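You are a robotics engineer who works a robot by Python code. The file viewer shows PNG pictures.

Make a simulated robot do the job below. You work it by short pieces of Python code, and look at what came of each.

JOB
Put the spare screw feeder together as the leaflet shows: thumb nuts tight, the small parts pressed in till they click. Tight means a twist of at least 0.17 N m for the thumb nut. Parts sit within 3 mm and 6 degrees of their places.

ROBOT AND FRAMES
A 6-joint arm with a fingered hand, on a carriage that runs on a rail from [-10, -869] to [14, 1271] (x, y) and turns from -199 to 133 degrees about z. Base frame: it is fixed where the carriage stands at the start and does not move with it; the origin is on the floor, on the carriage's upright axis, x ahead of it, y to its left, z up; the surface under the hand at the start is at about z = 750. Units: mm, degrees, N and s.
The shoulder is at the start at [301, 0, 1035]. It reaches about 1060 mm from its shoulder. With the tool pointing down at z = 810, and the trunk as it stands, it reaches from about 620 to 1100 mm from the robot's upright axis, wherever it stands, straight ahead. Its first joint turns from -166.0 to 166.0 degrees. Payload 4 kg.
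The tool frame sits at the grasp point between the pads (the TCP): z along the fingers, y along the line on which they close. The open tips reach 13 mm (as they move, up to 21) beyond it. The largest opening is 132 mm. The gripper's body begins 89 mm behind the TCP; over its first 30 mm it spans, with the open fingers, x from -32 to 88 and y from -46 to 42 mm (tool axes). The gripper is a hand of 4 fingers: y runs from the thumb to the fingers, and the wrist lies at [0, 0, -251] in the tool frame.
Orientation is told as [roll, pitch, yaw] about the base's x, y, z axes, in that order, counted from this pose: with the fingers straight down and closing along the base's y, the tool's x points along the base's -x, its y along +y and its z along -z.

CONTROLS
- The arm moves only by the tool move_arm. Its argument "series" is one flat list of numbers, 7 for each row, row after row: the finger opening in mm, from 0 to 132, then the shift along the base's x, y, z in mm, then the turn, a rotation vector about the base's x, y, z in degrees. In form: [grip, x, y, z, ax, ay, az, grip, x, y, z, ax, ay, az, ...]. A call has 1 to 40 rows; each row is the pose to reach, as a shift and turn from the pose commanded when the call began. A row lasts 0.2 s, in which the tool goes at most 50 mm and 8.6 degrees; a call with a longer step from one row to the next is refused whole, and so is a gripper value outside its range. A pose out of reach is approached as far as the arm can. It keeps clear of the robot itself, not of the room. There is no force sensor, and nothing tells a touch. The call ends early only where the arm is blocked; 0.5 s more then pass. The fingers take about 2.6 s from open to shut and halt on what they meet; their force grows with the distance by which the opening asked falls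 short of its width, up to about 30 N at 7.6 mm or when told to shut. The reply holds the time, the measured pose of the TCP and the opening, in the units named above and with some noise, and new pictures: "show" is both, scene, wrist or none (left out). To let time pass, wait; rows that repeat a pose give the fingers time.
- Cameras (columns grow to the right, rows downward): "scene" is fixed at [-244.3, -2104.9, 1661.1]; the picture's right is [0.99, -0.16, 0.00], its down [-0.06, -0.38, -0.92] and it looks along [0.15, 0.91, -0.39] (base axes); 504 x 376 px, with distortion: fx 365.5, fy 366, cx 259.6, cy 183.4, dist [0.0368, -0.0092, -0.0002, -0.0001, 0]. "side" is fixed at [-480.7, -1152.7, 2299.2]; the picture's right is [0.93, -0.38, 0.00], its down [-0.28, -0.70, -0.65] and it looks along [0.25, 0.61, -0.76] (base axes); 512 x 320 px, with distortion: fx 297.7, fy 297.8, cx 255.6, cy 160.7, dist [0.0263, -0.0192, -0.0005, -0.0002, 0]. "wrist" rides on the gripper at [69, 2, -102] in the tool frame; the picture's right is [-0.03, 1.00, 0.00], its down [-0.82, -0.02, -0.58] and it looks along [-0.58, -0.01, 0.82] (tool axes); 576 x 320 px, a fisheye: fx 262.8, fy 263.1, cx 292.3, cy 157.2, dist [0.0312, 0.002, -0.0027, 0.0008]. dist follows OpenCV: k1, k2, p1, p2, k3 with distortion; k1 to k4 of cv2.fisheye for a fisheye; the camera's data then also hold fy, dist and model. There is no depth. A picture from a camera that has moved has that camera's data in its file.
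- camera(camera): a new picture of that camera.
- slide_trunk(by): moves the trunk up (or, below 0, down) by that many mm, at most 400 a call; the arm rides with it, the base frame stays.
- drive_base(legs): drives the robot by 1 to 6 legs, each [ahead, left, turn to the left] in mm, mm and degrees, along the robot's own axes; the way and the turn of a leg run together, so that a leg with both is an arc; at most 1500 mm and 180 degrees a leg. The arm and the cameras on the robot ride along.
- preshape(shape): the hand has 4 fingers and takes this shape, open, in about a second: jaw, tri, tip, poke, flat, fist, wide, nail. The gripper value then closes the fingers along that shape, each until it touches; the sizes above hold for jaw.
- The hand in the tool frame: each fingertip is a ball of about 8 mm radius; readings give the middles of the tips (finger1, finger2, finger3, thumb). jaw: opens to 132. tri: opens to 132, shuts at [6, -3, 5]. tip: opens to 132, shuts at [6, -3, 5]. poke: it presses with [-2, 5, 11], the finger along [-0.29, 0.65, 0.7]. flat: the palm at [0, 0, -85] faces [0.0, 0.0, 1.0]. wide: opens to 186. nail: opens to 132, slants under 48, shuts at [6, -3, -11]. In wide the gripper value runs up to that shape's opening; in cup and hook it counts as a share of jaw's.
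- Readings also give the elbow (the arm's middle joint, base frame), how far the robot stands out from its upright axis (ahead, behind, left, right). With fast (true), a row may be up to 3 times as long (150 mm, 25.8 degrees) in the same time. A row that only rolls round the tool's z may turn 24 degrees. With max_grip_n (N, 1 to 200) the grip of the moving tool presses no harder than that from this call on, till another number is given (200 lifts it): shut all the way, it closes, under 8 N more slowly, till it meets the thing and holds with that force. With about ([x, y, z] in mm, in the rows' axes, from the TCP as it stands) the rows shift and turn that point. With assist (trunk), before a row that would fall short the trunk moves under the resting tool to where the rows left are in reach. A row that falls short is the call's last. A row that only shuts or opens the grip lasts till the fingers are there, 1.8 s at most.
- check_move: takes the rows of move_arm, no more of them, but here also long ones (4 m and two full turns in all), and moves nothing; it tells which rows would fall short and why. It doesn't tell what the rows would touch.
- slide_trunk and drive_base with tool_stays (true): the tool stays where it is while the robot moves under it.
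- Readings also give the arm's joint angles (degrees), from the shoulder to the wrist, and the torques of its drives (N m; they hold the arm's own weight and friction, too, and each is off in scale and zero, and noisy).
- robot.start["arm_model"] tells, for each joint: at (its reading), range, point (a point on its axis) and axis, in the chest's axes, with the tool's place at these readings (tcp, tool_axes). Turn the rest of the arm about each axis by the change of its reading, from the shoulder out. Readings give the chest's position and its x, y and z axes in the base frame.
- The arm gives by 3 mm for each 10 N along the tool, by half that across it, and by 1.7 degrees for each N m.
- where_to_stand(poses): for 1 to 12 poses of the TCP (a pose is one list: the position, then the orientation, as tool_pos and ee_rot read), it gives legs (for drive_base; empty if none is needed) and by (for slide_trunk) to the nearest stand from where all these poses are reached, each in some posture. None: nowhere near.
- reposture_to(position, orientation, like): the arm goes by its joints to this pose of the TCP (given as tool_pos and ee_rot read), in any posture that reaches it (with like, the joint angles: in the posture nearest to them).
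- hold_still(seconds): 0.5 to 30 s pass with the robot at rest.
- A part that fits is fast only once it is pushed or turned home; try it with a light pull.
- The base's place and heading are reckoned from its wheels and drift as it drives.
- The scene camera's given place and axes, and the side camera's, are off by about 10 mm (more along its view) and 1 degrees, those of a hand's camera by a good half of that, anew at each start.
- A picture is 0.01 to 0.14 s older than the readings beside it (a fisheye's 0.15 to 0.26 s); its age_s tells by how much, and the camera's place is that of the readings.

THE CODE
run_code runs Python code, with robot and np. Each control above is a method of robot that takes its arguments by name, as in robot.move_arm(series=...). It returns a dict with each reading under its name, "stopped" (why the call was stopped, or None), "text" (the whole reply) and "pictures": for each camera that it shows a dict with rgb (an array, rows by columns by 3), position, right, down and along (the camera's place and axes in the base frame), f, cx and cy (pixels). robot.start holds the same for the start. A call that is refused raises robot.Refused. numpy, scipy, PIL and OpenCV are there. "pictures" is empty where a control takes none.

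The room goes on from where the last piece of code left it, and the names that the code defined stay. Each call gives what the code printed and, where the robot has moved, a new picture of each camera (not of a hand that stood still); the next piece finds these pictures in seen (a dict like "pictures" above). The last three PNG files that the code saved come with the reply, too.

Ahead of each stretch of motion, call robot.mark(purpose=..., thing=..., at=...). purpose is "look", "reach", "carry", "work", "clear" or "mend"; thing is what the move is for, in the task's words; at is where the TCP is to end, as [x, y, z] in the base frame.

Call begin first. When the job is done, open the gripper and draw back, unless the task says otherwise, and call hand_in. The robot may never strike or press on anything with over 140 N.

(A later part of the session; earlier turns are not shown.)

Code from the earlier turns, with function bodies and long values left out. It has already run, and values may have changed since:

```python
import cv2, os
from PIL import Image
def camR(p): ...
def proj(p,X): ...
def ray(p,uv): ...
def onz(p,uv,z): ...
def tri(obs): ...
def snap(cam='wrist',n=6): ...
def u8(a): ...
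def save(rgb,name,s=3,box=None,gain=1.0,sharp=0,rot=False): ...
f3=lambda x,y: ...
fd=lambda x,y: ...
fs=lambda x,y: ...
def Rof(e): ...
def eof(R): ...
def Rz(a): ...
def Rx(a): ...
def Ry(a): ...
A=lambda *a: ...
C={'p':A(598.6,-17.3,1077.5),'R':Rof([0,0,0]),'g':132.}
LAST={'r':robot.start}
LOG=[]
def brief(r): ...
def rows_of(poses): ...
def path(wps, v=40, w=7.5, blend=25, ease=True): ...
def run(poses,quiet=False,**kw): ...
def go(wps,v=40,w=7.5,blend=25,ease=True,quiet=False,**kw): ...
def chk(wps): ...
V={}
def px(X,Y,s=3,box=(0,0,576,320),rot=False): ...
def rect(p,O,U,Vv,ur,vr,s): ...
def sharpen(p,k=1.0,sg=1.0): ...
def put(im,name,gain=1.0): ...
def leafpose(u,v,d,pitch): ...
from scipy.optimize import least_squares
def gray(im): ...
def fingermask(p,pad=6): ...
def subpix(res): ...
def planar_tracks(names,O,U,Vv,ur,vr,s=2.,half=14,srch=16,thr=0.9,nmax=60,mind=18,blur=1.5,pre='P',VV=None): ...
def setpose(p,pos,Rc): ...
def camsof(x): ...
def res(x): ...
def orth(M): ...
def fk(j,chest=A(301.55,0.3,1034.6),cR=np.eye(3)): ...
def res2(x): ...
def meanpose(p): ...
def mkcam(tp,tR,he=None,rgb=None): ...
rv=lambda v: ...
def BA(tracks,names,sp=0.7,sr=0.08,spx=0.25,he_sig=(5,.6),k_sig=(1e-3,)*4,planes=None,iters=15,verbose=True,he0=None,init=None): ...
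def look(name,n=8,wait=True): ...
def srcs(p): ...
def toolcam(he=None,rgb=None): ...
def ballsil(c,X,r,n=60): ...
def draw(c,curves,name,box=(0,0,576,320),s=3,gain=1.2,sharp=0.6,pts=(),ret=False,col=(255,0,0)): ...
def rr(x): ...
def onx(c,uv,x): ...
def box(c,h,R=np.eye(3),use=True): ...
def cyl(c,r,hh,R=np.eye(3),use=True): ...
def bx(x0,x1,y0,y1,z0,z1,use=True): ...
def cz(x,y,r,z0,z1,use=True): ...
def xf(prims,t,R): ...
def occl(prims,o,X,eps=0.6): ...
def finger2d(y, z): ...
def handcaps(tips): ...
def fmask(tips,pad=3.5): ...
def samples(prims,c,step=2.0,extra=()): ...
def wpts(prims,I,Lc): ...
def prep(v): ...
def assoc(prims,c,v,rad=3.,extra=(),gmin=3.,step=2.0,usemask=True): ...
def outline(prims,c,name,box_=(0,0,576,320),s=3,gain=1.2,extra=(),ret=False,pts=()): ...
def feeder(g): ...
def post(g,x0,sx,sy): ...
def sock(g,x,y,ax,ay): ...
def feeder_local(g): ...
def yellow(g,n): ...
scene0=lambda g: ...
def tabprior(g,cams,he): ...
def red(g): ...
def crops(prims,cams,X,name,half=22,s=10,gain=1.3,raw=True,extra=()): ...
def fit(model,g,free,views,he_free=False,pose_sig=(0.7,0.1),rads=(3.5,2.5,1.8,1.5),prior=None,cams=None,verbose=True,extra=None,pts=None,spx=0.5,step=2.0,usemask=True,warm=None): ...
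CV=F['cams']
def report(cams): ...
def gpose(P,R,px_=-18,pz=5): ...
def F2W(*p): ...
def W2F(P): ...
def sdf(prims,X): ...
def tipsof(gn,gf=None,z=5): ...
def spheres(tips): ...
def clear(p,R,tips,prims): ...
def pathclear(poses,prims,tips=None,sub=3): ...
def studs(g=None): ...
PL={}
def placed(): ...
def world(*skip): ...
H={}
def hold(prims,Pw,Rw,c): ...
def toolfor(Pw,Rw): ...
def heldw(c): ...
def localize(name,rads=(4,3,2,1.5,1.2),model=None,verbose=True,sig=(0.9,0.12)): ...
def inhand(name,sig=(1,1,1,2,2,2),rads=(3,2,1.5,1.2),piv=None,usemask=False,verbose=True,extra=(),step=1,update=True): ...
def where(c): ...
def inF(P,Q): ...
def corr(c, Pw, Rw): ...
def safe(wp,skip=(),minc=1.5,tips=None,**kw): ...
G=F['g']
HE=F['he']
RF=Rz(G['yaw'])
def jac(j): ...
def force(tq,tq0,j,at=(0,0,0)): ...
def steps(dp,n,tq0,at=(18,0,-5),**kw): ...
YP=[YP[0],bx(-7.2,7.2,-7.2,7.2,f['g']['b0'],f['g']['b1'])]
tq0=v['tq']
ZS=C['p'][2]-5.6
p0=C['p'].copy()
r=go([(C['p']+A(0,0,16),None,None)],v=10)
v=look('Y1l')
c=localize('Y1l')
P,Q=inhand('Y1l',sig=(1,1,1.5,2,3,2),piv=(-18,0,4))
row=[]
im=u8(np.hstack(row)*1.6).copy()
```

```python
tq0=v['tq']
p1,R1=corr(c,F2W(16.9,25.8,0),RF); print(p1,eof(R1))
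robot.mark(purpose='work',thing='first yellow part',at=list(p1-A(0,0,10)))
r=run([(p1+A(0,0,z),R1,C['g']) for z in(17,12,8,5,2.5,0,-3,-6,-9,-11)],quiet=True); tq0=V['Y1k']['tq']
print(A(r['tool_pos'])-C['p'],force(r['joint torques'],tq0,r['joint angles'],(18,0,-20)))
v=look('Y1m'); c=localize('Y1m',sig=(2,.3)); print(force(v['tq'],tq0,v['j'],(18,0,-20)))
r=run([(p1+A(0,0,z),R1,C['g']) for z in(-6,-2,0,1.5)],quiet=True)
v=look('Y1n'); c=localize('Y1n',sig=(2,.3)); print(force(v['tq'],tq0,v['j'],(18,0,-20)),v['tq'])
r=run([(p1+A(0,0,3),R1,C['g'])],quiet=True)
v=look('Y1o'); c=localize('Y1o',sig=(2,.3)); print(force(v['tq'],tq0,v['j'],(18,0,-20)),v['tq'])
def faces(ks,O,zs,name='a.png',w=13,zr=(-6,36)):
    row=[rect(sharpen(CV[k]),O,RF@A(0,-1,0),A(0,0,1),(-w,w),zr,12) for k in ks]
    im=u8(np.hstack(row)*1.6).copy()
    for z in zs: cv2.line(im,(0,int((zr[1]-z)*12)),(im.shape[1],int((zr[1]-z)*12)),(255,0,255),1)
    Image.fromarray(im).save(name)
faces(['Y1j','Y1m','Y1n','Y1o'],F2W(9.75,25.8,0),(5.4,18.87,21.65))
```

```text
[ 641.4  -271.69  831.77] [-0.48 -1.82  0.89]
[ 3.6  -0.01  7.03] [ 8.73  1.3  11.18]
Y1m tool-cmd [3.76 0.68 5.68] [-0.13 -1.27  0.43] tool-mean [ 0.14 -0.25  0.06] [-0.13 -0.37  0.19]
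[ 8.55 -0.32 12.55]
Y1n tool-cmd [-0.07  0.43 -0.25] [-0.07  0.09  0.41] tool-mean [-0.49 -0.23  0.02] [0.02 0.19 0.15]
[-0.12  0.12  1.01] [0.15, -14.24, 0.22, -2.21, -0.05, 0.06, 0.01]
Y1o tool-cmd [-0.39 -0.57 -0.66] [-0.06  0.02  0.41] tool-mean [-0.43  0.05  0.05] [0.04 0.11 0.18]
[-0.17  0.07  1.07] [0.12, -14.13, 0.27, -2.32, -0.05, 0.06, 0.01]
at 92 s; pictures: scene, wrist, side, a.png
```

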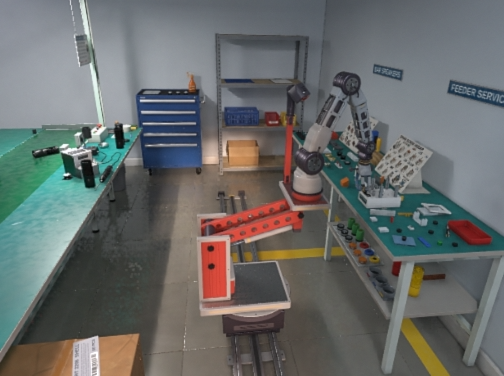

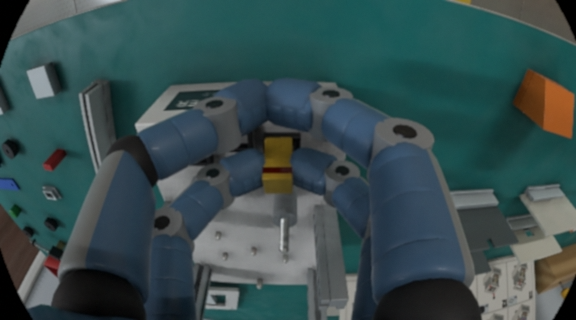

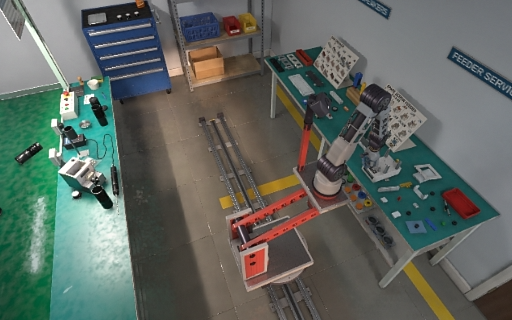

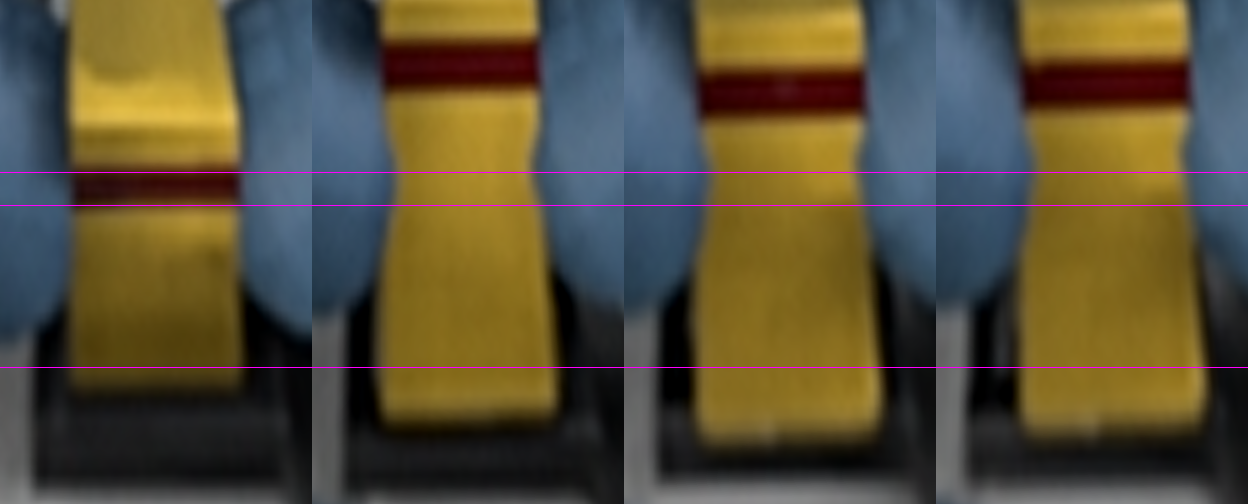

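```python
robot.mark(purpose='mend',thing='first yellow part',at=list(C['p']+A(0,0,8)))
r=go([(C['p']+A(0,0,8),None,None)],v=8)
v=look('Y1p'); c=localize('Y1p'); H0=dict(H)
for a in(-15,-22,-28):
    H.update(H0); Q=Ry(a); pv=A(-18,0,3); H['t']=pv+Q@(H0['t']-pv); H['R']=Q@H0['R']
    P,Q=inhand('Y1p',sig=(2,1,2,2,8,2),piv=pv,rads=(5,4,3,2,1.5,1.2),update=False); print(inF(P,Q))
    if a==-22: keep=(P,Q)
print(v['tips'])
outline(feeder(G)+xf(YP,*keep),c,'a.png',(235,115,325,205),10,1.5)
```

```text
t 93.0 pos [641.7, -271.1, 842.5] rot [-0.6, -2.0, 1.2] grip 17.0 stop None | cmd [ 641.4 -271.7  842.8] [-0.5 -1.8  0.9]
Y1p tool-cmd [0.05 0.32 0.05] [-0.09 -0.03  0.32] tool-mean [-0.05  0.04  0.58] [0.   0.07 0.05]
tx=-1.10(0.82) ty=-0.13(0.08) tz=-2.34(0.89) ax=0.55(0.48) ay=0.36(1.67) az=-0.49(0.64)
   Y1p 133 med 0.18 
(array([22.42, 25.57, 14.53]), array([ -0.17, -14.69,   0.89]))
tx=0.43(0.79) ty=-0.15(0.09) tz=-1.48(1.14) ax=1.15(0.52) ay=7.93(3.88) az=-1.04(0.70)
   Y1p 118 med 0.28 
(array([20.73, 25.37, 13.56]), array([ -0.75, -14.12,   1.62]))
tx=0.05(0.81) ty=-0.39(0.09) tz=-0.74(1.13) ax=2.13(0.61) ay=-4.45(1.86) az=-2.47(0.61)
   Y1p 126 med 0.3 
(array([26.55, 25.46, 15.77]), array([ -1.71, -32.45,   3.97]))
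[[18.1, 2.4, -1.5], [-18.1, 10.7, 2.2], [-18.3, -11.3, 2.0], [17.3, -6.8, 1.0]]
at 95 s; pictures: scene, wrist, side, a.png
```

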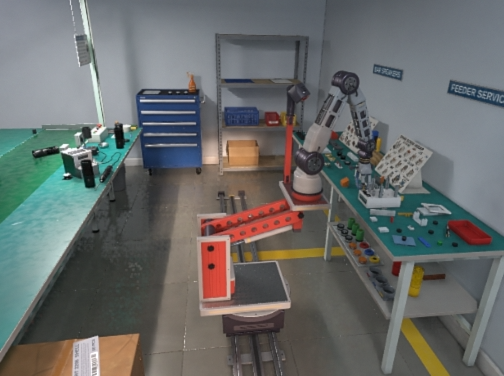

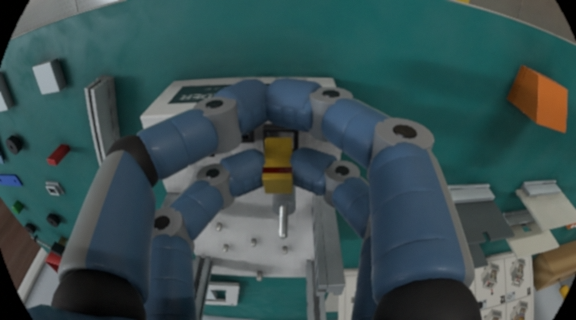

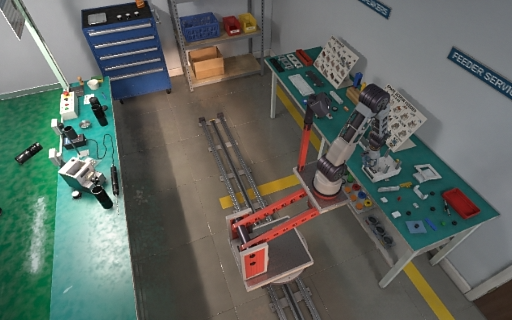

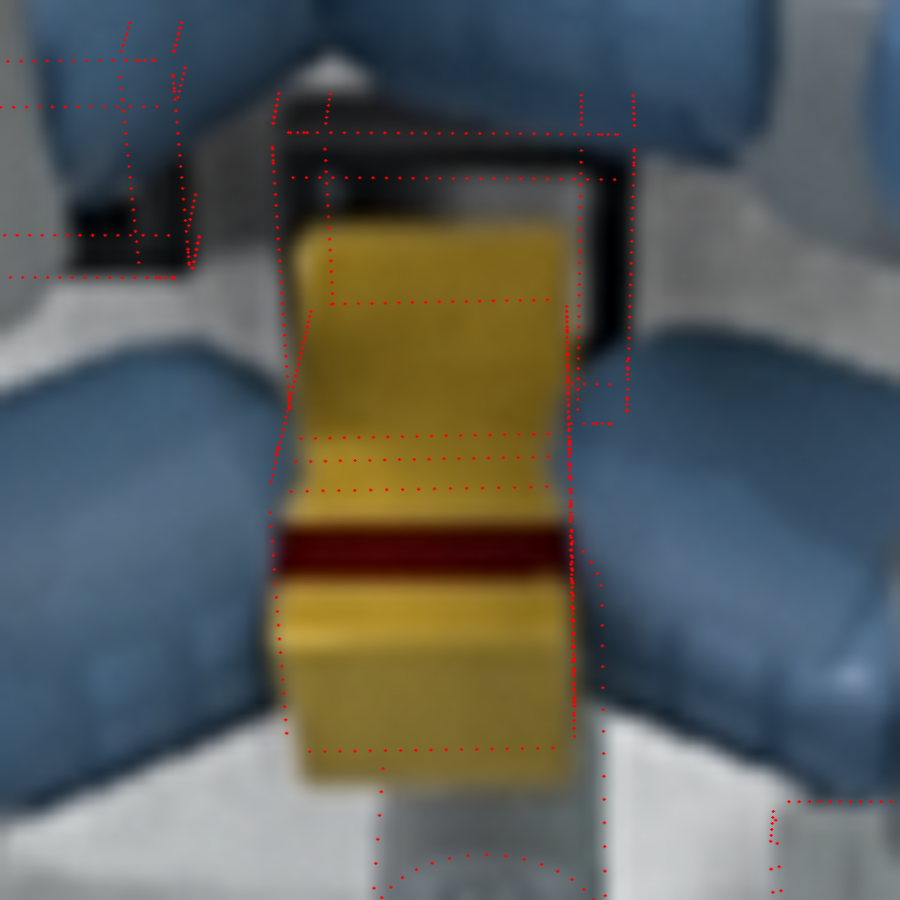

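```python
H.update(H0); bb=(235,115,325,205); tc=toolcam()
ob=[((7.15,-7.15,0),(298,220)),((7.15,7.15,0),(571,218)),((7.15,-7.15,25),(269,648)),((7.15,7.15,25),(579,640)),((-7.15,-7.15,25),(300,786)),((-7.15,7.15,25),(573,782)),((7.15,0,18.87),(425,525)),((7.15,0,21.65),(425,577))]
def posefit(ob,c,P0,Q0,sig=(5,5,5,20,20,20),f=lambda uv:uv):
    def rr(x): return np.concatenate([proj(c,P0+x[:3]+rv(x[3:])@Q0@A(X))-f(uv) for X,uv in ob]+[x/A(sig)*.4])
    s=least_squares(rr,np.zeros(6)); print('resid',abs(s.fun[:-6]).max().round(2)); return P0+s.x[:3],rv(s.x[3:])@Q0
ob=[((-X[0],X[1],X[2]),uv) for X,uv in ob]
P,Q=posefit(ob,c,*where(c),f=lambda uv:px(*uv,10,bb)); print(inF(P,Q)); hold(YP,P,Q,c)
P,Q=inhand('Y1p',sig=(2,1,2,2,5,2),piv=pv,rads=(2,1.5,1.2)); print(inF(P,Q),H['t'],'pinch in part',(A(-18,0,2.3)-H['t'])@H['R'])
outline(feeder(G)+xf(YP,P,Q),c,'a.png',bb,10,1.5)
```

```text
resid 0.56
(array([10.3 , 25.47, 17.1 ]), array([-0.75, 17.66,  0.56]))
tx=-0.69(0.48) ty=-0.10(0.15) tz=0.75(0.64) ax=-0.45(0.81) ay=-0.21(0.72) az=-0.03(0.89)
   Y1p 148 med 0.29 
(array([11.06, 25.5 , 16.36]), array([-0.26, 17.46,  0.76])) [-13.8    0.39  16.82] pinch in part [-0.83 -0.23 15.1 ]
at 95 s; pictures: a.png
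```

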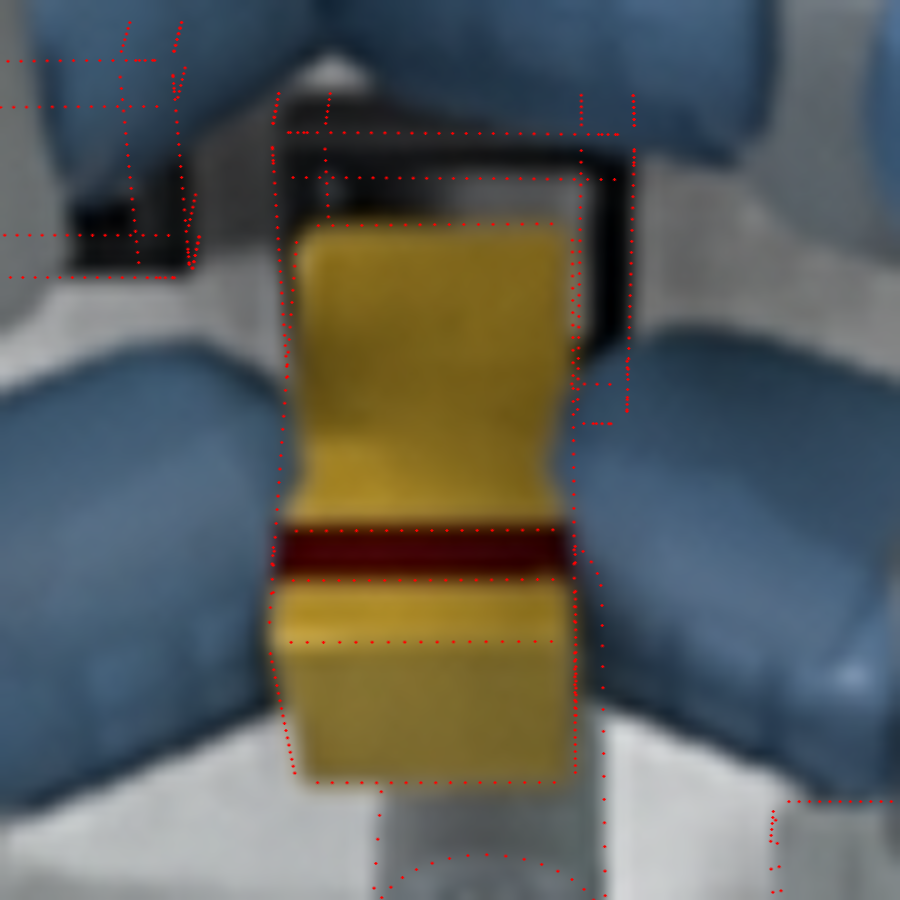

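```python
d=H['t']-HE['t']; H['t']=H['t']+1.5*d/np.linalg.norm(d)
p1,R1=corr(c,F2W(16.9,25.8,9),RF); print(p1,eof(R1)); chk([(p1,R1,None),(p1-A(0,0,25),R1,None)])
print(clear(p1-A(0,0,9),R1,v['tips'],world()))
robot.mark(purpose='mend',thing='first yellow part',at=list(p1))
r=safe([(p1+A(0,0,5),R1,None),(p1,R1,None)],tips=v['tips'],v=8,w=5)
v=look('Y1q'); c=localize('Y1q'); P,Q=where(c); print(inF(P,Q)); P,Q=inhand('Y1q',sig=(2,1,2,2,5,2),piv=pv,rads=(2,1.5,1.2),update=False); print(inF(P,Q),v['tq'],v['j'])
outline(feeder(G)+heldw(c),c,'a.png',bb,10,1.5)
```

```text
[ 641.8  -271.18  831.27] [ -0.5  -19.28   0.09]
would fall short: row 1, 2 (row 1: joint 3 at its end (1 is at the shoulder); short by 6.0 mm and 9.0 degrees; the last pose is in reach with the trunk moved by 100.0 mm; with assist the robot looks for a place from which the rows are in reach)
fingertips at the last pose, as now bent (base frame): [[624.0, -267.0, 801.0], [659.0, -259.0, 810.0], [659.0, -281.0, 810.0], [625.0, -277.0, 799.0]]
(np.float64(2.5439939519649997), np.int64(19), array([-18. ,  10.7,   2.2]))
clear (np.float64(11.5), 'row', 6, 'of', 7, 'prim', array([ 662., -262.,  813.]), 'hand', array([-18.,  11.,   2.]))
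 part clear by row [8, 8, 8, 8, 8, 5, 4]
t 98.5 pos [641.6, -270.5, 838.3] rot [-0.9, -10.5, 0.9] grip 17.0 stop None | cmd [ 641.8 -271.2  831.3] [ -0.5 -19.3   0.1]
Y1q tool-cmd [-1.16  0.7   6.58] [-0.39  7.51  0.69] tool-mean [-1.6  -0.13  0.27] [-0.02  0.07  0.11]
(array([13.9 , 26.21, 13.04]), array([-0.31,  7.53,  0.38]))
tx=0.20(0.51) ty=0.07(0.10) tz=-0.31(0.70) ax=-0.55(0.72) ay=-0.78(0.89) az=0.19(0.86)
   Y1q 157 med 0.36 
(array([13.85, 26.43, 13.31]), array([0.29, 6.76, 0.38])) [0.3, -12.9, 0.11, -2.27, 0.0, -0.06, -0.03] [-11.8, 15.7, 0.0, 146.7, -21.3, 7.9, -58.0]
at 101 s; pictures: scene, wrist, side, a.png
```

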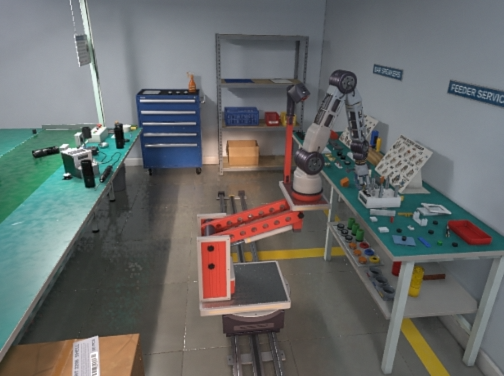

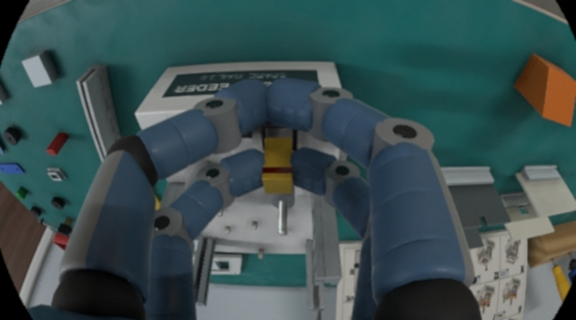

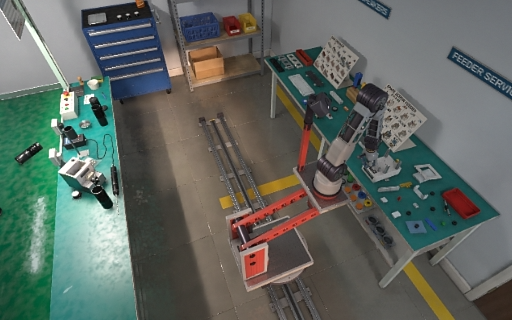

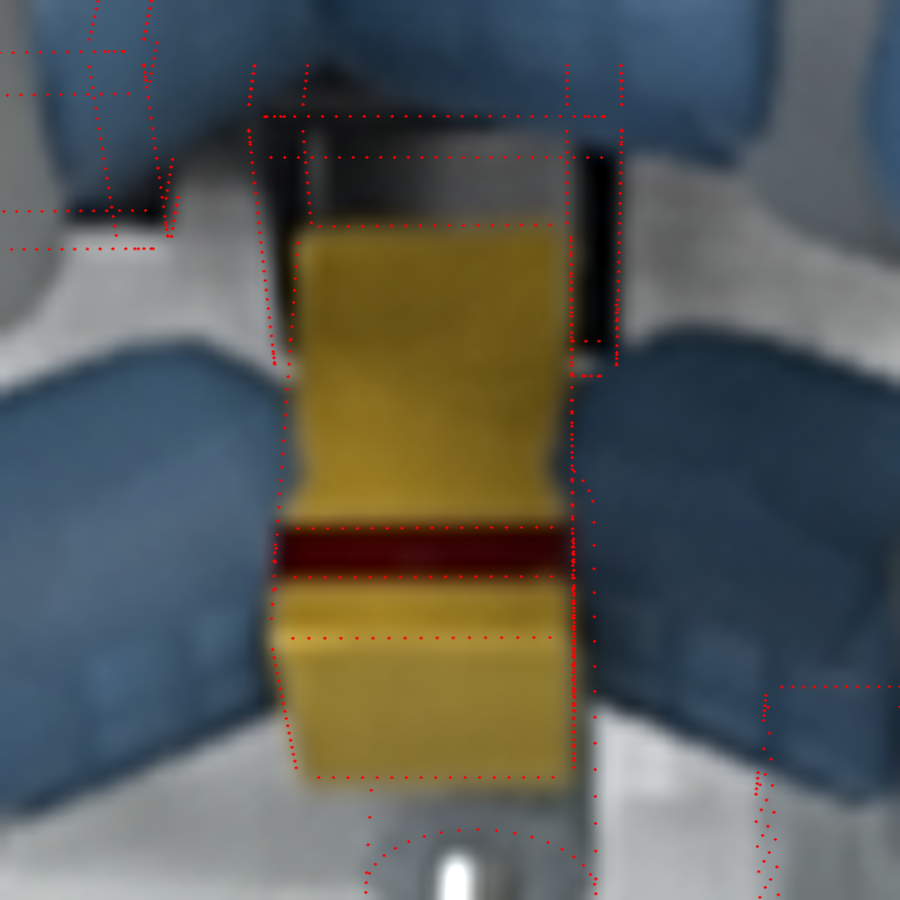

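```python
print(LOG[-1][2]['text'][:400])
r=robot.check_move(series=[4,0,0,0,0,0,0]); print(r['text'])
print([ (A(v['tp'])+v['tR']@A(t)).round(0) for t in v['tips']])
```

```text
t: 98.5
tool_pos: [641.6, -270.5, 838.3]
ee_rot: [-0.9, -10.5, 0.9]
grip_width: 17.0
shape: tip
fingertips: [[18.1, 2.4, -1.5], [-18.1, 10.7, 2.2], [-18.3, -11.3, 2.0], [17.3, -6.8, 1.0]]
joint angles: [-11.9, 15.7, 0.0, 146.8, -21.5, 7.8, -57.8]
joint torques: [1.0, -13.76, 0.29, -2.1, 0.14, 0.0, -0.07]
elbow: [447.2, -299.2, 1430.0]
out of reach, approached as far as the arm can: row 4 (row 4: j
every row is in reach
fingertips at the last pose, as now bent (base frame): [[624.0, -267.0, 837.0], [660.0, -259.0, 841.0], [661.0, -281.0, 841.0], [625.0, -277.0, 835.0]]
[array([ 624., -269.,  837.]), array([ 660., -260.,  840.]), array([ 660., -282.,  840.]), array([ 625., -278.,  835.])]
at 103 s; pictures: scene, wrist, side
```

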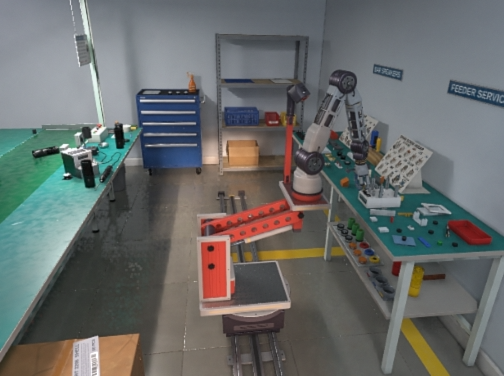

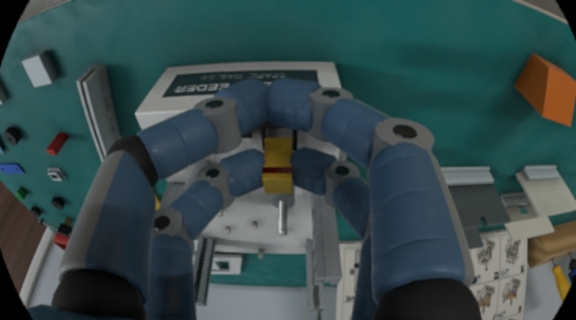

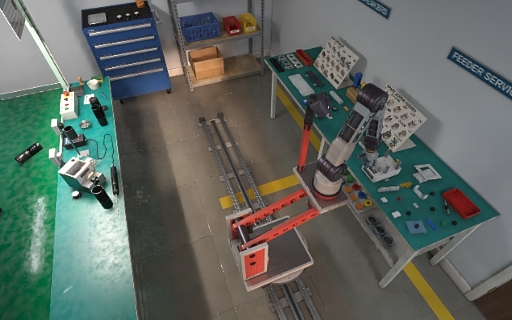

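```python
def run(poses,quiet=False,**kw):
    for i in range(0,len(poses),40):
        ch=poses[i:i+40]; s=rows_of(ch)
        if kw.pop('check',True):
            t=robot.check_move(series=s)['text']; assert t.startswith('every row'),t
        r=robot.move_arm(series=s,**kw); LAST['r']=r
        C['p'],C['R'],C['g']=ch[-1][0].copy(),ch[-1][1].copy(),ch[-1][2]
        LOG.append((C['p'].copy(),C['R'].copy(),r))
        if r['stopped'] or 'out of reach' in r['text']:
            print('STOPPED',r['text']); C['p']=A(r['tool_pos']); C['R']=Rof(r['ee_rot']); raise RuntimeError('stopped')
    if not quiet: brief(r)
    return r
C['p']=A(641.7,-270.4,838.3); C['R']=Rof([-.85,-10.5,.9]); v['cp']=C['p'].copy(); v['cR']=C['R'].copy()
c=localize('Y1q'); P,Q=where(c); print(inF(P,Q))
p1,R1=corr(c,F2W(16.6,25.8,7.6),RF@Ry(9.5)); print(p1,eof(R1))
r=run([((C['p']+p1)/2+A(.6,0,0),R1,C['g']),(p1,R1,C['g'])])
v=look('Y1r'); c=localize('Y1r'); P,Q=where(c); print(inF(P,Q),v['tq'],v['j'])
outline(feeder(G)+heldw(c),c,'a.png',bb,10,1.5)
```

```text
Y1q tool-cmd [ 0.06 -0.2   1.12] [-0.   -0.01  0.08] tool-mean [-0.46 -0.36  0.79] [0.01 0.01 0.1 ]
(array([14.7 , 26.12, 14.23]), array([-0.36,  8.79,  0.47]))
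[ 643.78 -270.69  831.89] [-0.48 -9.79  0.31]
t 106.0 pos [645.7, -269.8, 833.2] rot [0.0, -10.0, 0.1] grip 17.0 stop None | cmd [ 643.8 -270.7  831.9] [-0.5 -9.8  0.3]
Y1r tool-cmd [ 1.1  -0.01  1.65] [ 0.4  -0.14 -0.17] tool-mean [-0.2  -0.34  1.1 ] [ 0.02 -0.02  0.05]
(array([17.67, 26.03,  8.17]), array([ 0.41,  9.38, -0.18])) [0.11, -13.45, 0.12, -1.98, -0.09, -0.1, 0.02] [-11.0, 17.0, 0.0, 146.1, -15.2, 7.4, -63.9]
at 108 s; pictures: scene, wrist, side, a.png
```

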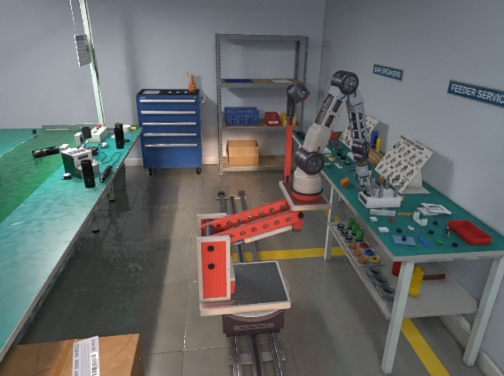

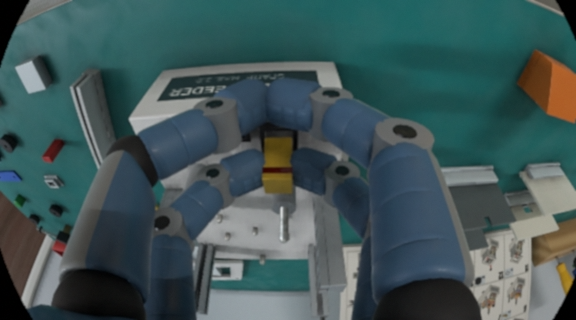

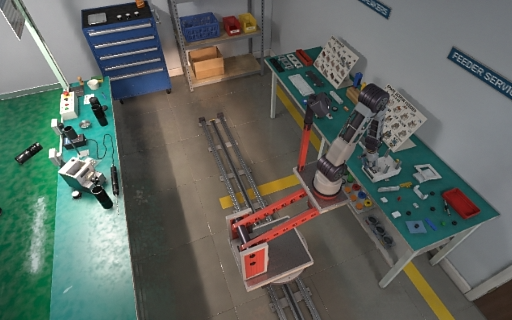

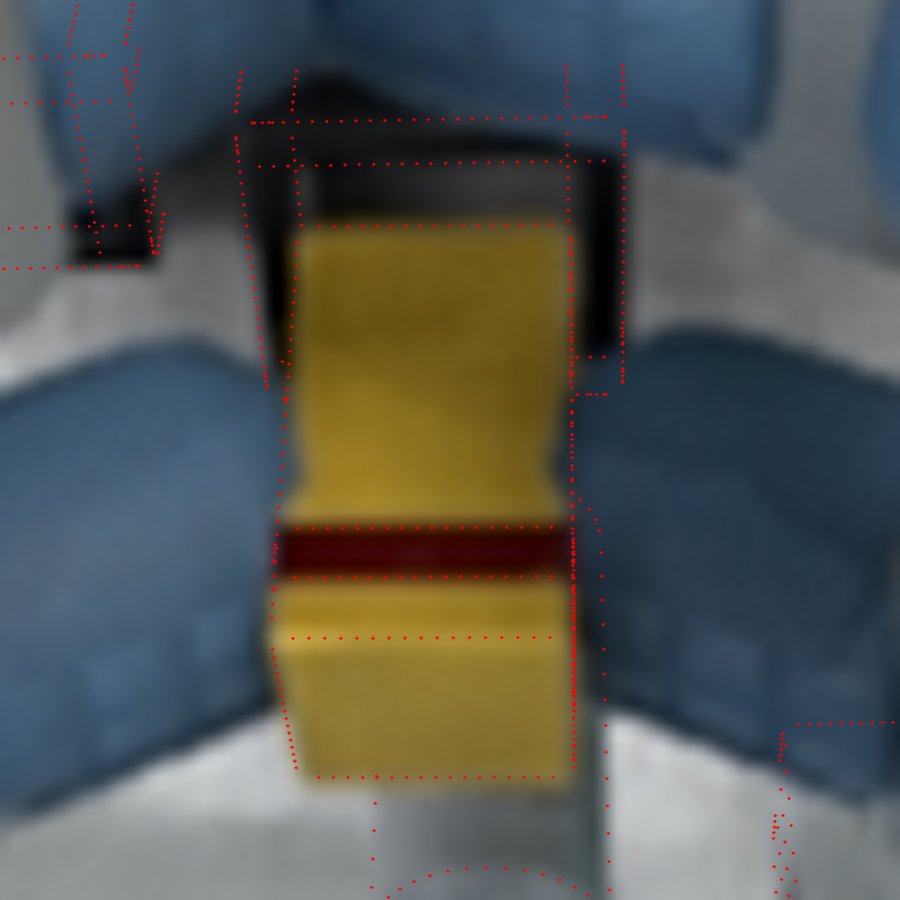

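```python
tq0=v['tq']
p1=C['p']+A(-.9,-.2,-1.5)
r=run([(p1,C['R'],C['g']),(p1+A(0,0,-2.7),C['R'],C['g'])],quiet=True)
v=look('Y1s'); c=localize('Y1s'); P,Q=where(c); print(inF(P,Q),force(v['tq'],tq0,v['j'],(14,0,-14)))
outline(feeder(G)+heldw(c),c,'a.png',bb,10,1.5)
```

```text
Y1s tool-cmd [ 0.78 -0.66  1.89] [ 0.4  -0.22 -0.14] tool-mean [-0.49 -0.42  0.42] [ 0.03 -0.01 -0.02]
(array([16.49, 25.18,  4.24]), array([ 0.41,  9.3 , -0.15])) [0.02 0.2  0.33]
at 113 s; pictures: scene, wrist, side, a.png
```

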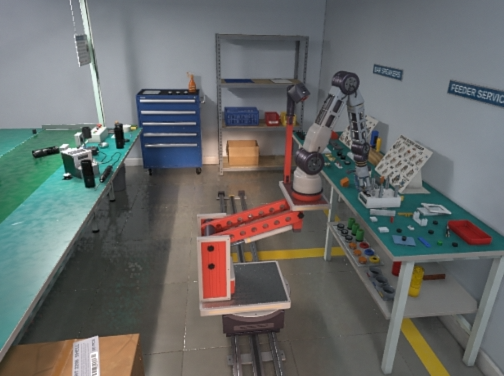

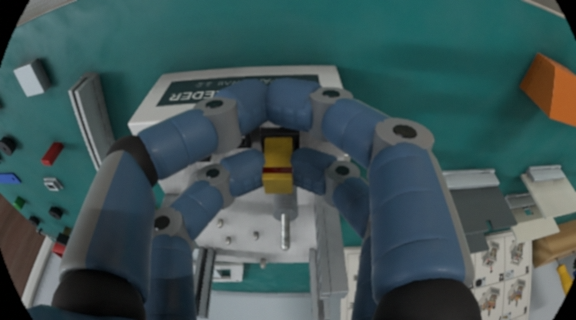

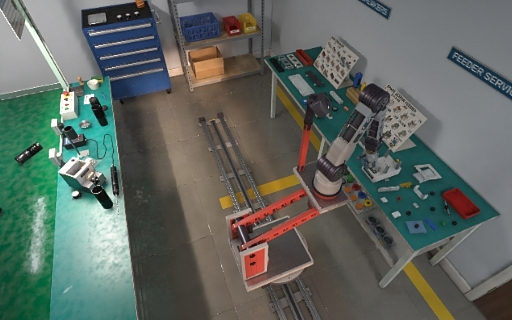

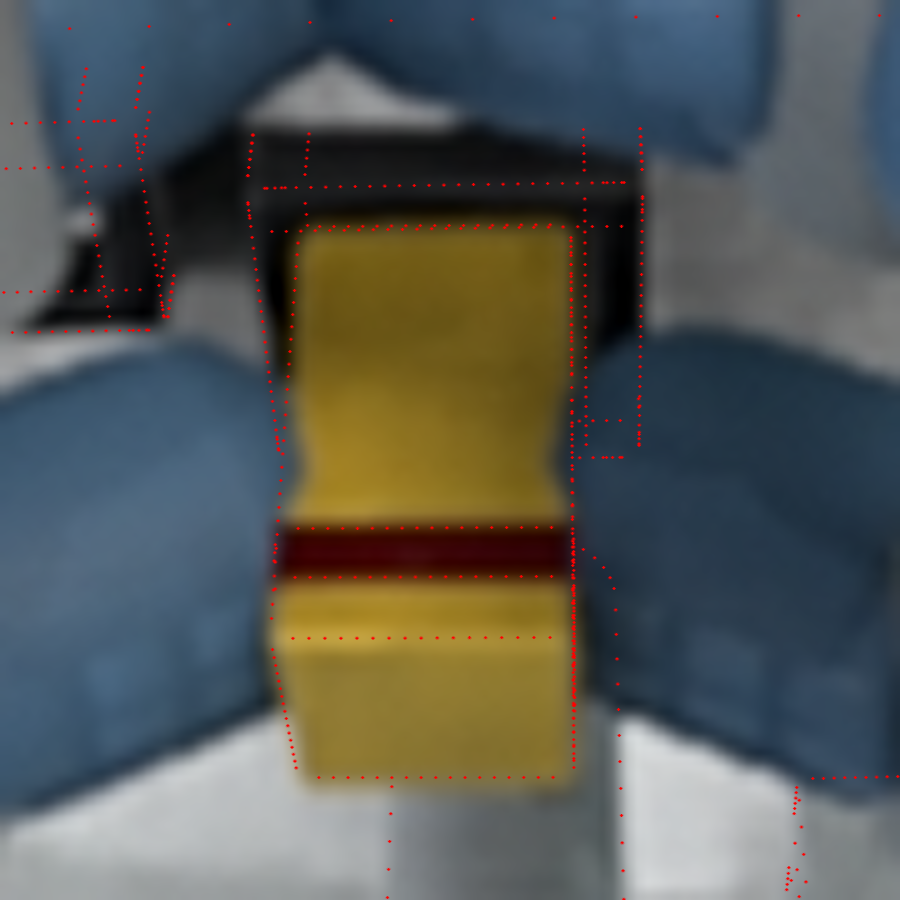

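```python
p1=C['p']+A(.2,.4,-3.6)
r=run([((C['p']+p1)/2,C['R'],C['g']),(p1,C['R'],C['g'])],quiet=True); print(force(r['joint torques'],tq0,r['joint angles'],(14,0,-14)))
r=run([(p1,C['R'],25)])
H.clear(); PL['y1']=xf(YP,F2W(16.9,25.8,0),RF)
R=Rof([0,0,G['yaw']]); p=gpose(F2W(16.9,25.8,17.5),R)+A(-.7,0,-1.)
r=go([(p,R,25)],w=4)
v=look('Y1t'); c=localize('Y1t')
def partfit(prims,P0,Q0,views,sig=(1,1,1,3,3,3),rads=(3,2,1.5,1.2),extra=None,usemask=True,step=1,verbose=True,cams=None):
    ks=['tx','ty','tz','ax','ay','az']; pose=lambda g:(P0+A(g['tx'],g['ty'],g['tz']),rv([g['ax'],g['ay'],g['az']])@Q0)
    f=fit(lambda g:xf(prims,*pose(g)),dict.fromkeys(ks,0.),ks,views,cams=cams or CV,rads=rads,prior=dict(zip(ks,sig)),step=step,usemask=usemask,extra=extra,verbose=verbose)
    return pose(f['g'])
P,Q=partfit(YP,F2W(16.9,25.8,0),RF,['Y1t'],(.5,.5,2,3,3,3),extra=feeder(G),usemask=False); print(inF(P,Q),'in tool',(P-c['tp'])@c['tR'])
outline(feeder(G)+xf(YP,P,Q),c,'a.png',bb,10,1.5)
```

```text
[ 1.12  0.71 -1.16]
t 117.7 pos [644.5, -270.9, 826.6] rot [0.0, -10.1, 0.2] grip 25.1 stop None | cmd [ 643.1 -270.5  824.1] [-0.5 -9.8  0.3]
t 119.1 pos [644.3, -270.6, 832.2] rot [0.1, -0.1, -1.1] grip 25.8 stop None | cmd [ 642.9 -270.4  831.6] [-0.   0.  -0.8]
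Y1t tool-cmd [ 1.12 -0.63  1.24] [ 0.07 -0.1  -0.19] tool-mean [-0.07 -0.31  0.43] [-0.    0.1   0.06]
tx=0.12(0.45) ty=-0.17(0.27) tz=-1.08(0.92) ax=0.61(0.71) ay=0.93(1.54) az=-2.25(0.95)
   Y1t 113 med 0.19 
(array([17.03, 25.63, -1.08]), array([ 0.58,  0.95, -2.25])) in tool [-17.65   0.48  23.85]
at 120 s; pictures: scene, wrist, side, a.png
```

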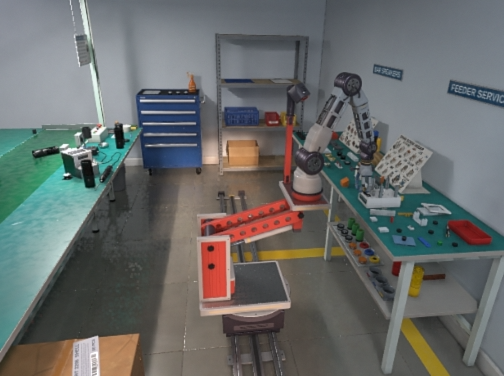

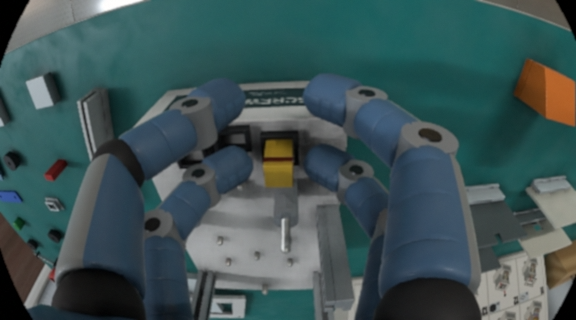

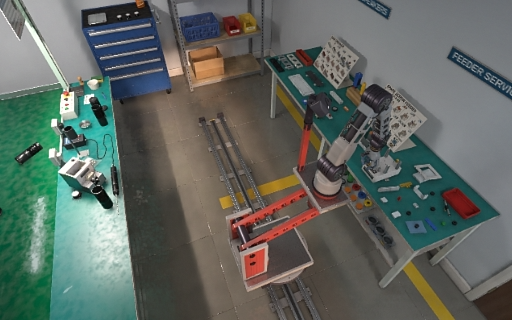

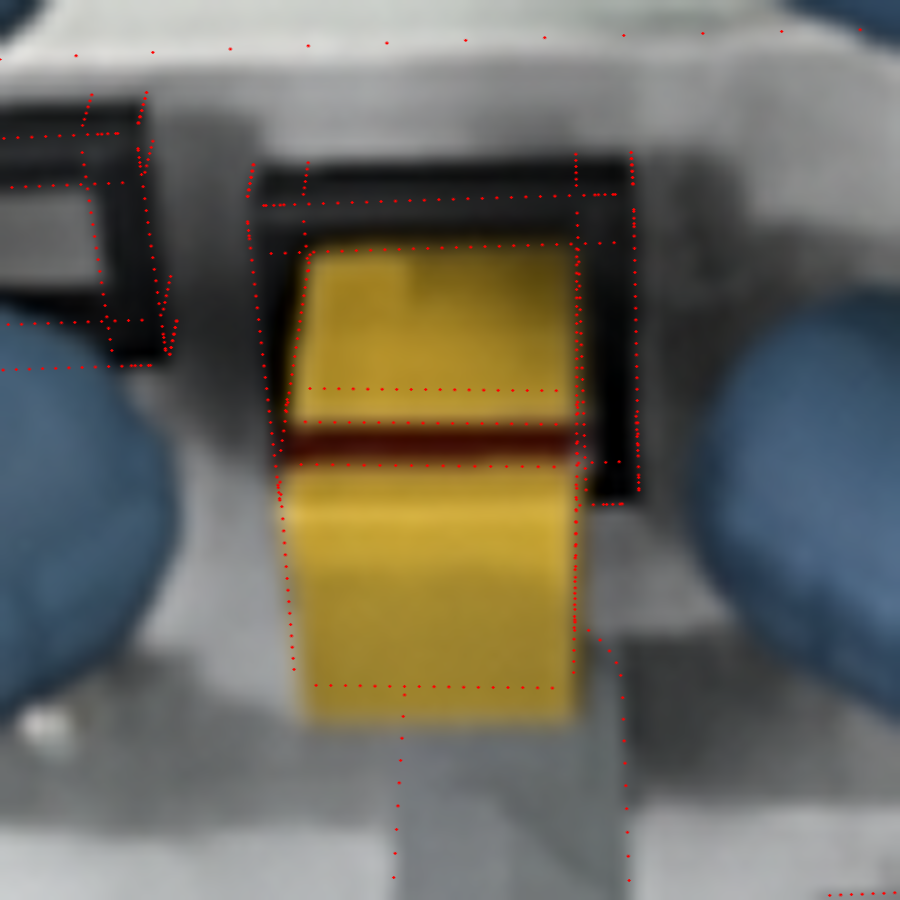

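```python
for z,a in((2.2,0),(0.8,6)):
    P,Q=partfit(YP,F2W(16.9,25.8,z),RF@Ry(a),['Y1t'],(.5,.5,2,3,5,3),extra=feeder(G),usemask=False,rads=(1.8,1.5,1.2)); print(inF(P,Q))
outline(feeder(G)+xf(YP,P,Q),c,'a.png',bb,10,1.5)
for k in('Y1f','Y1g','Y1h','Y1j'):
    z={'Y1f':3.8,'Y1g':.7,'Y1h':1,'Y1j':.2}[k]
    P_,Q_=partfit(YP,F2W(16.9,25.8,z),RF,[k],(.5,.5,2,3,5,3),extra=feeder(G),usemask=False,rads=(1.5,1.2),verbose=False); print(k,inF(P_,Q_))
print([ (r['t'],force(r['joint torques'],V['Y1r']['tq'],r['joint angles'],(14,0,-14))) for _,_,r in LOG[-4:]])
```

```text
tx=0.14(0.43) ty=-0.23(0.24) tz=-1.11(0.57) ax=0.47(0.67) ay=2.32(1.04) az=-2.20(1.01)
   Y1t 145 med 0.29 
(array([17.04, 25.57,  1.09]), array([ 0.39,  2.33, -2.19]))
tx=0.09(0.44) ty=-0.22(0.25) tz=-0.17(0.62) ax=0.33(0.70) ay=-2.60(1.16) az=-2.15(0.99)
   Y1t 143 med 0.3 
(array([17.  , 25.58,  0.63]), array([ 0.42,  3.41, -2.12]))
Y1f (array([16.93, 26.11,  3.16]), array([ 0.46,  1.42, -0.01]))
Y1g (array([17.08, 25.84, -0.17]), array([0.54, 1.17, 0.07]))
Y1h (array([16.97, 25.66,  1.24]), array([ 0.61, -0.31,  0.57]))
Y1j (array([16.9 , 25.85, -0.72]), array([-0.04,  1.94,  0.24]))
[(111.1, array([ 0.02, -0.56,  0.77])), (116.1, array([ 1.12,  0.71, -1.16])), (117.7, array([-0.43,  2.35,  1.19])), (119.1, array([ 1.2 , -0.15, -4.39]))]
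at 120 s; pictures: a.png
```

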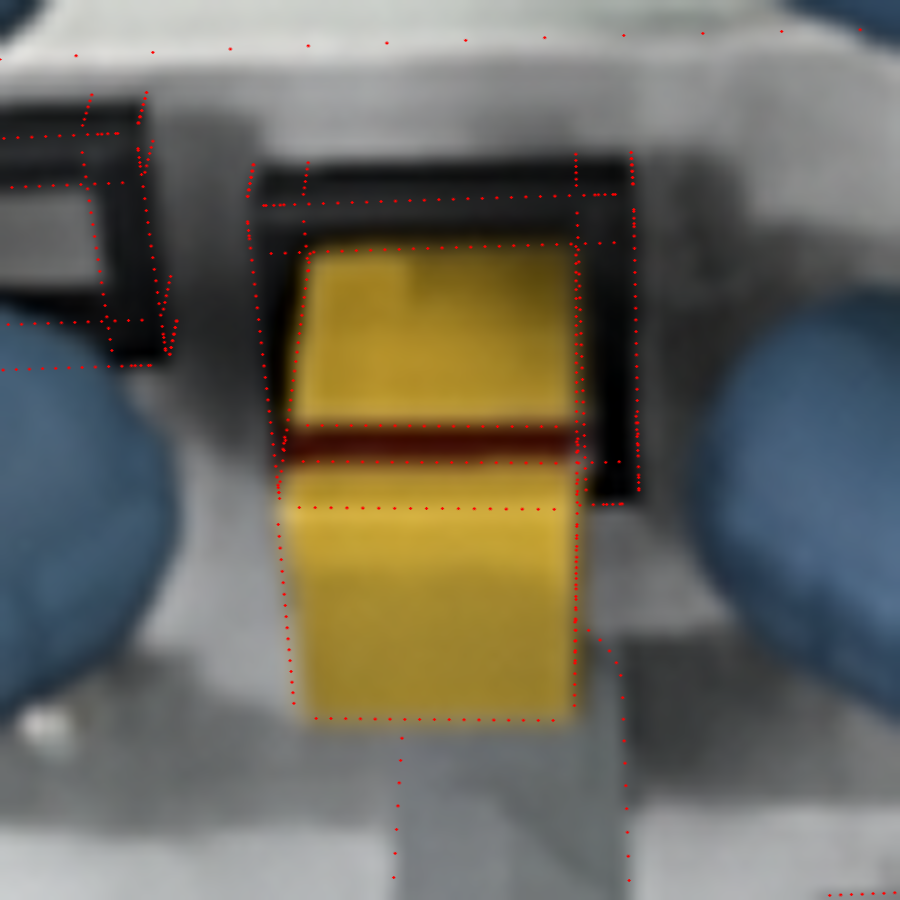

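```python
p0=C['p'].copy(); R=C['R']; p1=p0+A(-.3,.3,0)
robot.mark(purpose='work',thing='first yellow part',at=list(p1-A(0,0,9)))
r=run([(p1,R,19),(p1,R,4)],quiet=True); tq0=r['joint torques']; print(r['fingertips'])
r=run([(p1-A(0,0,z),R,4) for z in(2,4.5,7,9)],quiet=True); print(A(r['tool_pos'])-C['p'],force(r['joint torques'],tq0,r['joint angles'],(18,0,-20)))
r=run([(p1-A(0,0,z),R,4) for z in(6,3.5)]+[(p1-A(0,0,3.5),R,25),(p0,R,25)],quiet=True)
v=look('Y1u'); c=localize('Y1u')
P,Q=partfit(YP,F2W(16.9,25.8,0.3),RF,['Y1u'],(.5,.5,2,3,1,3),extra=feeder(G),usemask=False,rads=(1.8,1.5,1.2)); print(inF(P,Q))
P,Q=partfit(YP,F2W(16.9,25.8,1.8),RF,['Y1t'],(.5,.5,2,3,1,3),extra=feeder(G),usemask=False,rads=(1.8,1.5,1.2)); print(inF(P,Q))
faces(['Y1g','Y1h','Y1t','Y1u'],F2W(9.75,25.8,0),(5.4,18.87,21.65))
```

```text
[[17.8, 3.9, 1.7], [-18.0, 11.1, 4.5], [-18.5, -13.1, 3.9], [17.7, -6.6, 2.7]]
[ 1.18 -0.34  5.71] [-2.72  0.78 11.8 ]
Y1u tool-cmd [-0.26 -1.1   1.15] [ 0.16 -0.01 -0.1 ] tool-mean [-0.16 -0.55  0.02] [ 0.03 -0.01  0.09]
tx=0.22(0.40) ty=-0.19(0.25) tz=-0.18(0.54) ax=-0.68(0.64) ay=0.69(0.75) az=-0.37(0.91)
   Y1u 143 med 0.22 
(array([17.13, 25.61,  0.12]), array([-0.69,  0.68, -0.38]))
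tx=0.37(0.41) ty=-0.27(0.24) tz=-0.32(0.55) ax=0.27(0.66) ay=0.97(0.73) az=-2.25(1.04)
   Y1t 143 med 0.26 
(array([17.27, 25.53,  1.48]), array([ 0.24,  0.98, -2.24]))
at 125 s; pictures: scene, wrist, side, a.png
```

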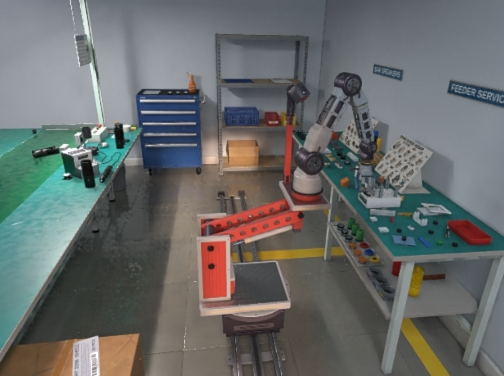

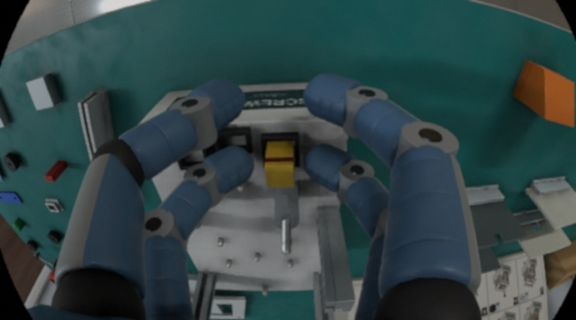

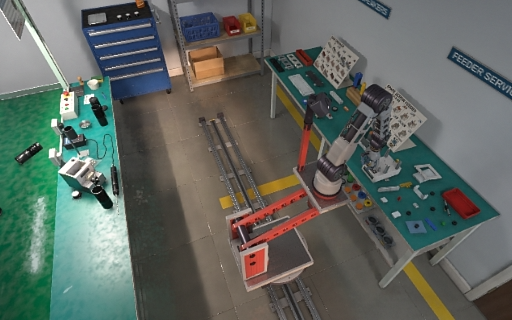

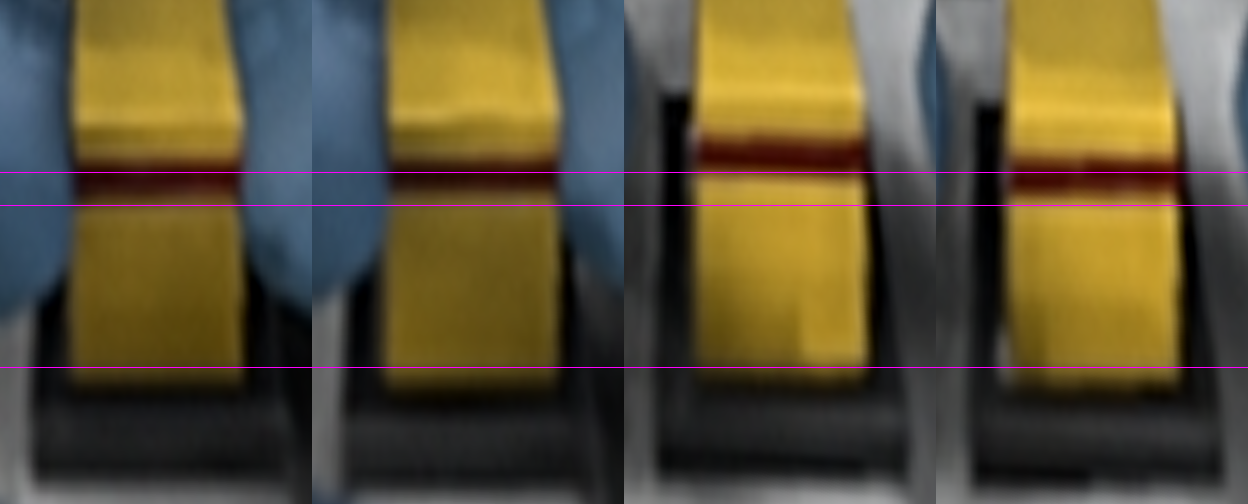

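```python
p1=C['p']+A(0.6,0.8,-1); R=C['R']
robot.mark(purpose='work',thing='first yellow part',at=list(p1+A(0,0,5)))
r=run([(p1,R,19),(p1,R,4)],quiet=True,max_grip_n=1); print(r['fingertips'],r['grip_width'],r['t'])
v0=look('Y1v'); c=localize('Y1v'); print(v0['tips'],v0['gw'])
r=run([(p1+A(0,0,z),R,4) for z in(1.5,3,5)],quiet=True)
v=look('Y1w'); c=localize('Y1w'); print(v['tips'],v['gw'],force(v['tq'],v0['tq'],v['j'],(18,0,-5)))
faces(['Y1t','Y1u','Y1v','Y1w'],F2W(9.75,25.8,0),(5.4,18.87,21.65))
```

```text
[[18.1, 13.3, 3.9], [-18.2, 13.9, 4.5], [-17.7, -13.4, 5.5], [18.2, -13.2, 5.3]] 11.9 130.6
Y1v tool-cmd [ 0.18 -1.02  1.17] [ 0.14  0.05 -0.12] tool-mean [-0.26 -0.51 -0.15] [-0.01  0.04  0.08]
[[18.1, 13.3, 3.9], [-18.2, 13.9, 4.5], [-17.7, -13.4, 5.5], [18.2, -13.2, 5.3]] 11.9
Y1w tool-cmd [ 0.3  -0.86  1.15] [ 0.15  0.05 -0.08] tool-mean [-0.11 -0.55  0.38] [0.01 0.02 0.13]
[[18.1, 13.3, 3.9], [-18.2, 13.9, 4.5], [-17.9, -13.3, 4.5], [18.2, -13.2, 5.3]] 11.8 [-0.09  0.43  0.69]
at 137 s; pictures: scene, wrist, side, a.png
```

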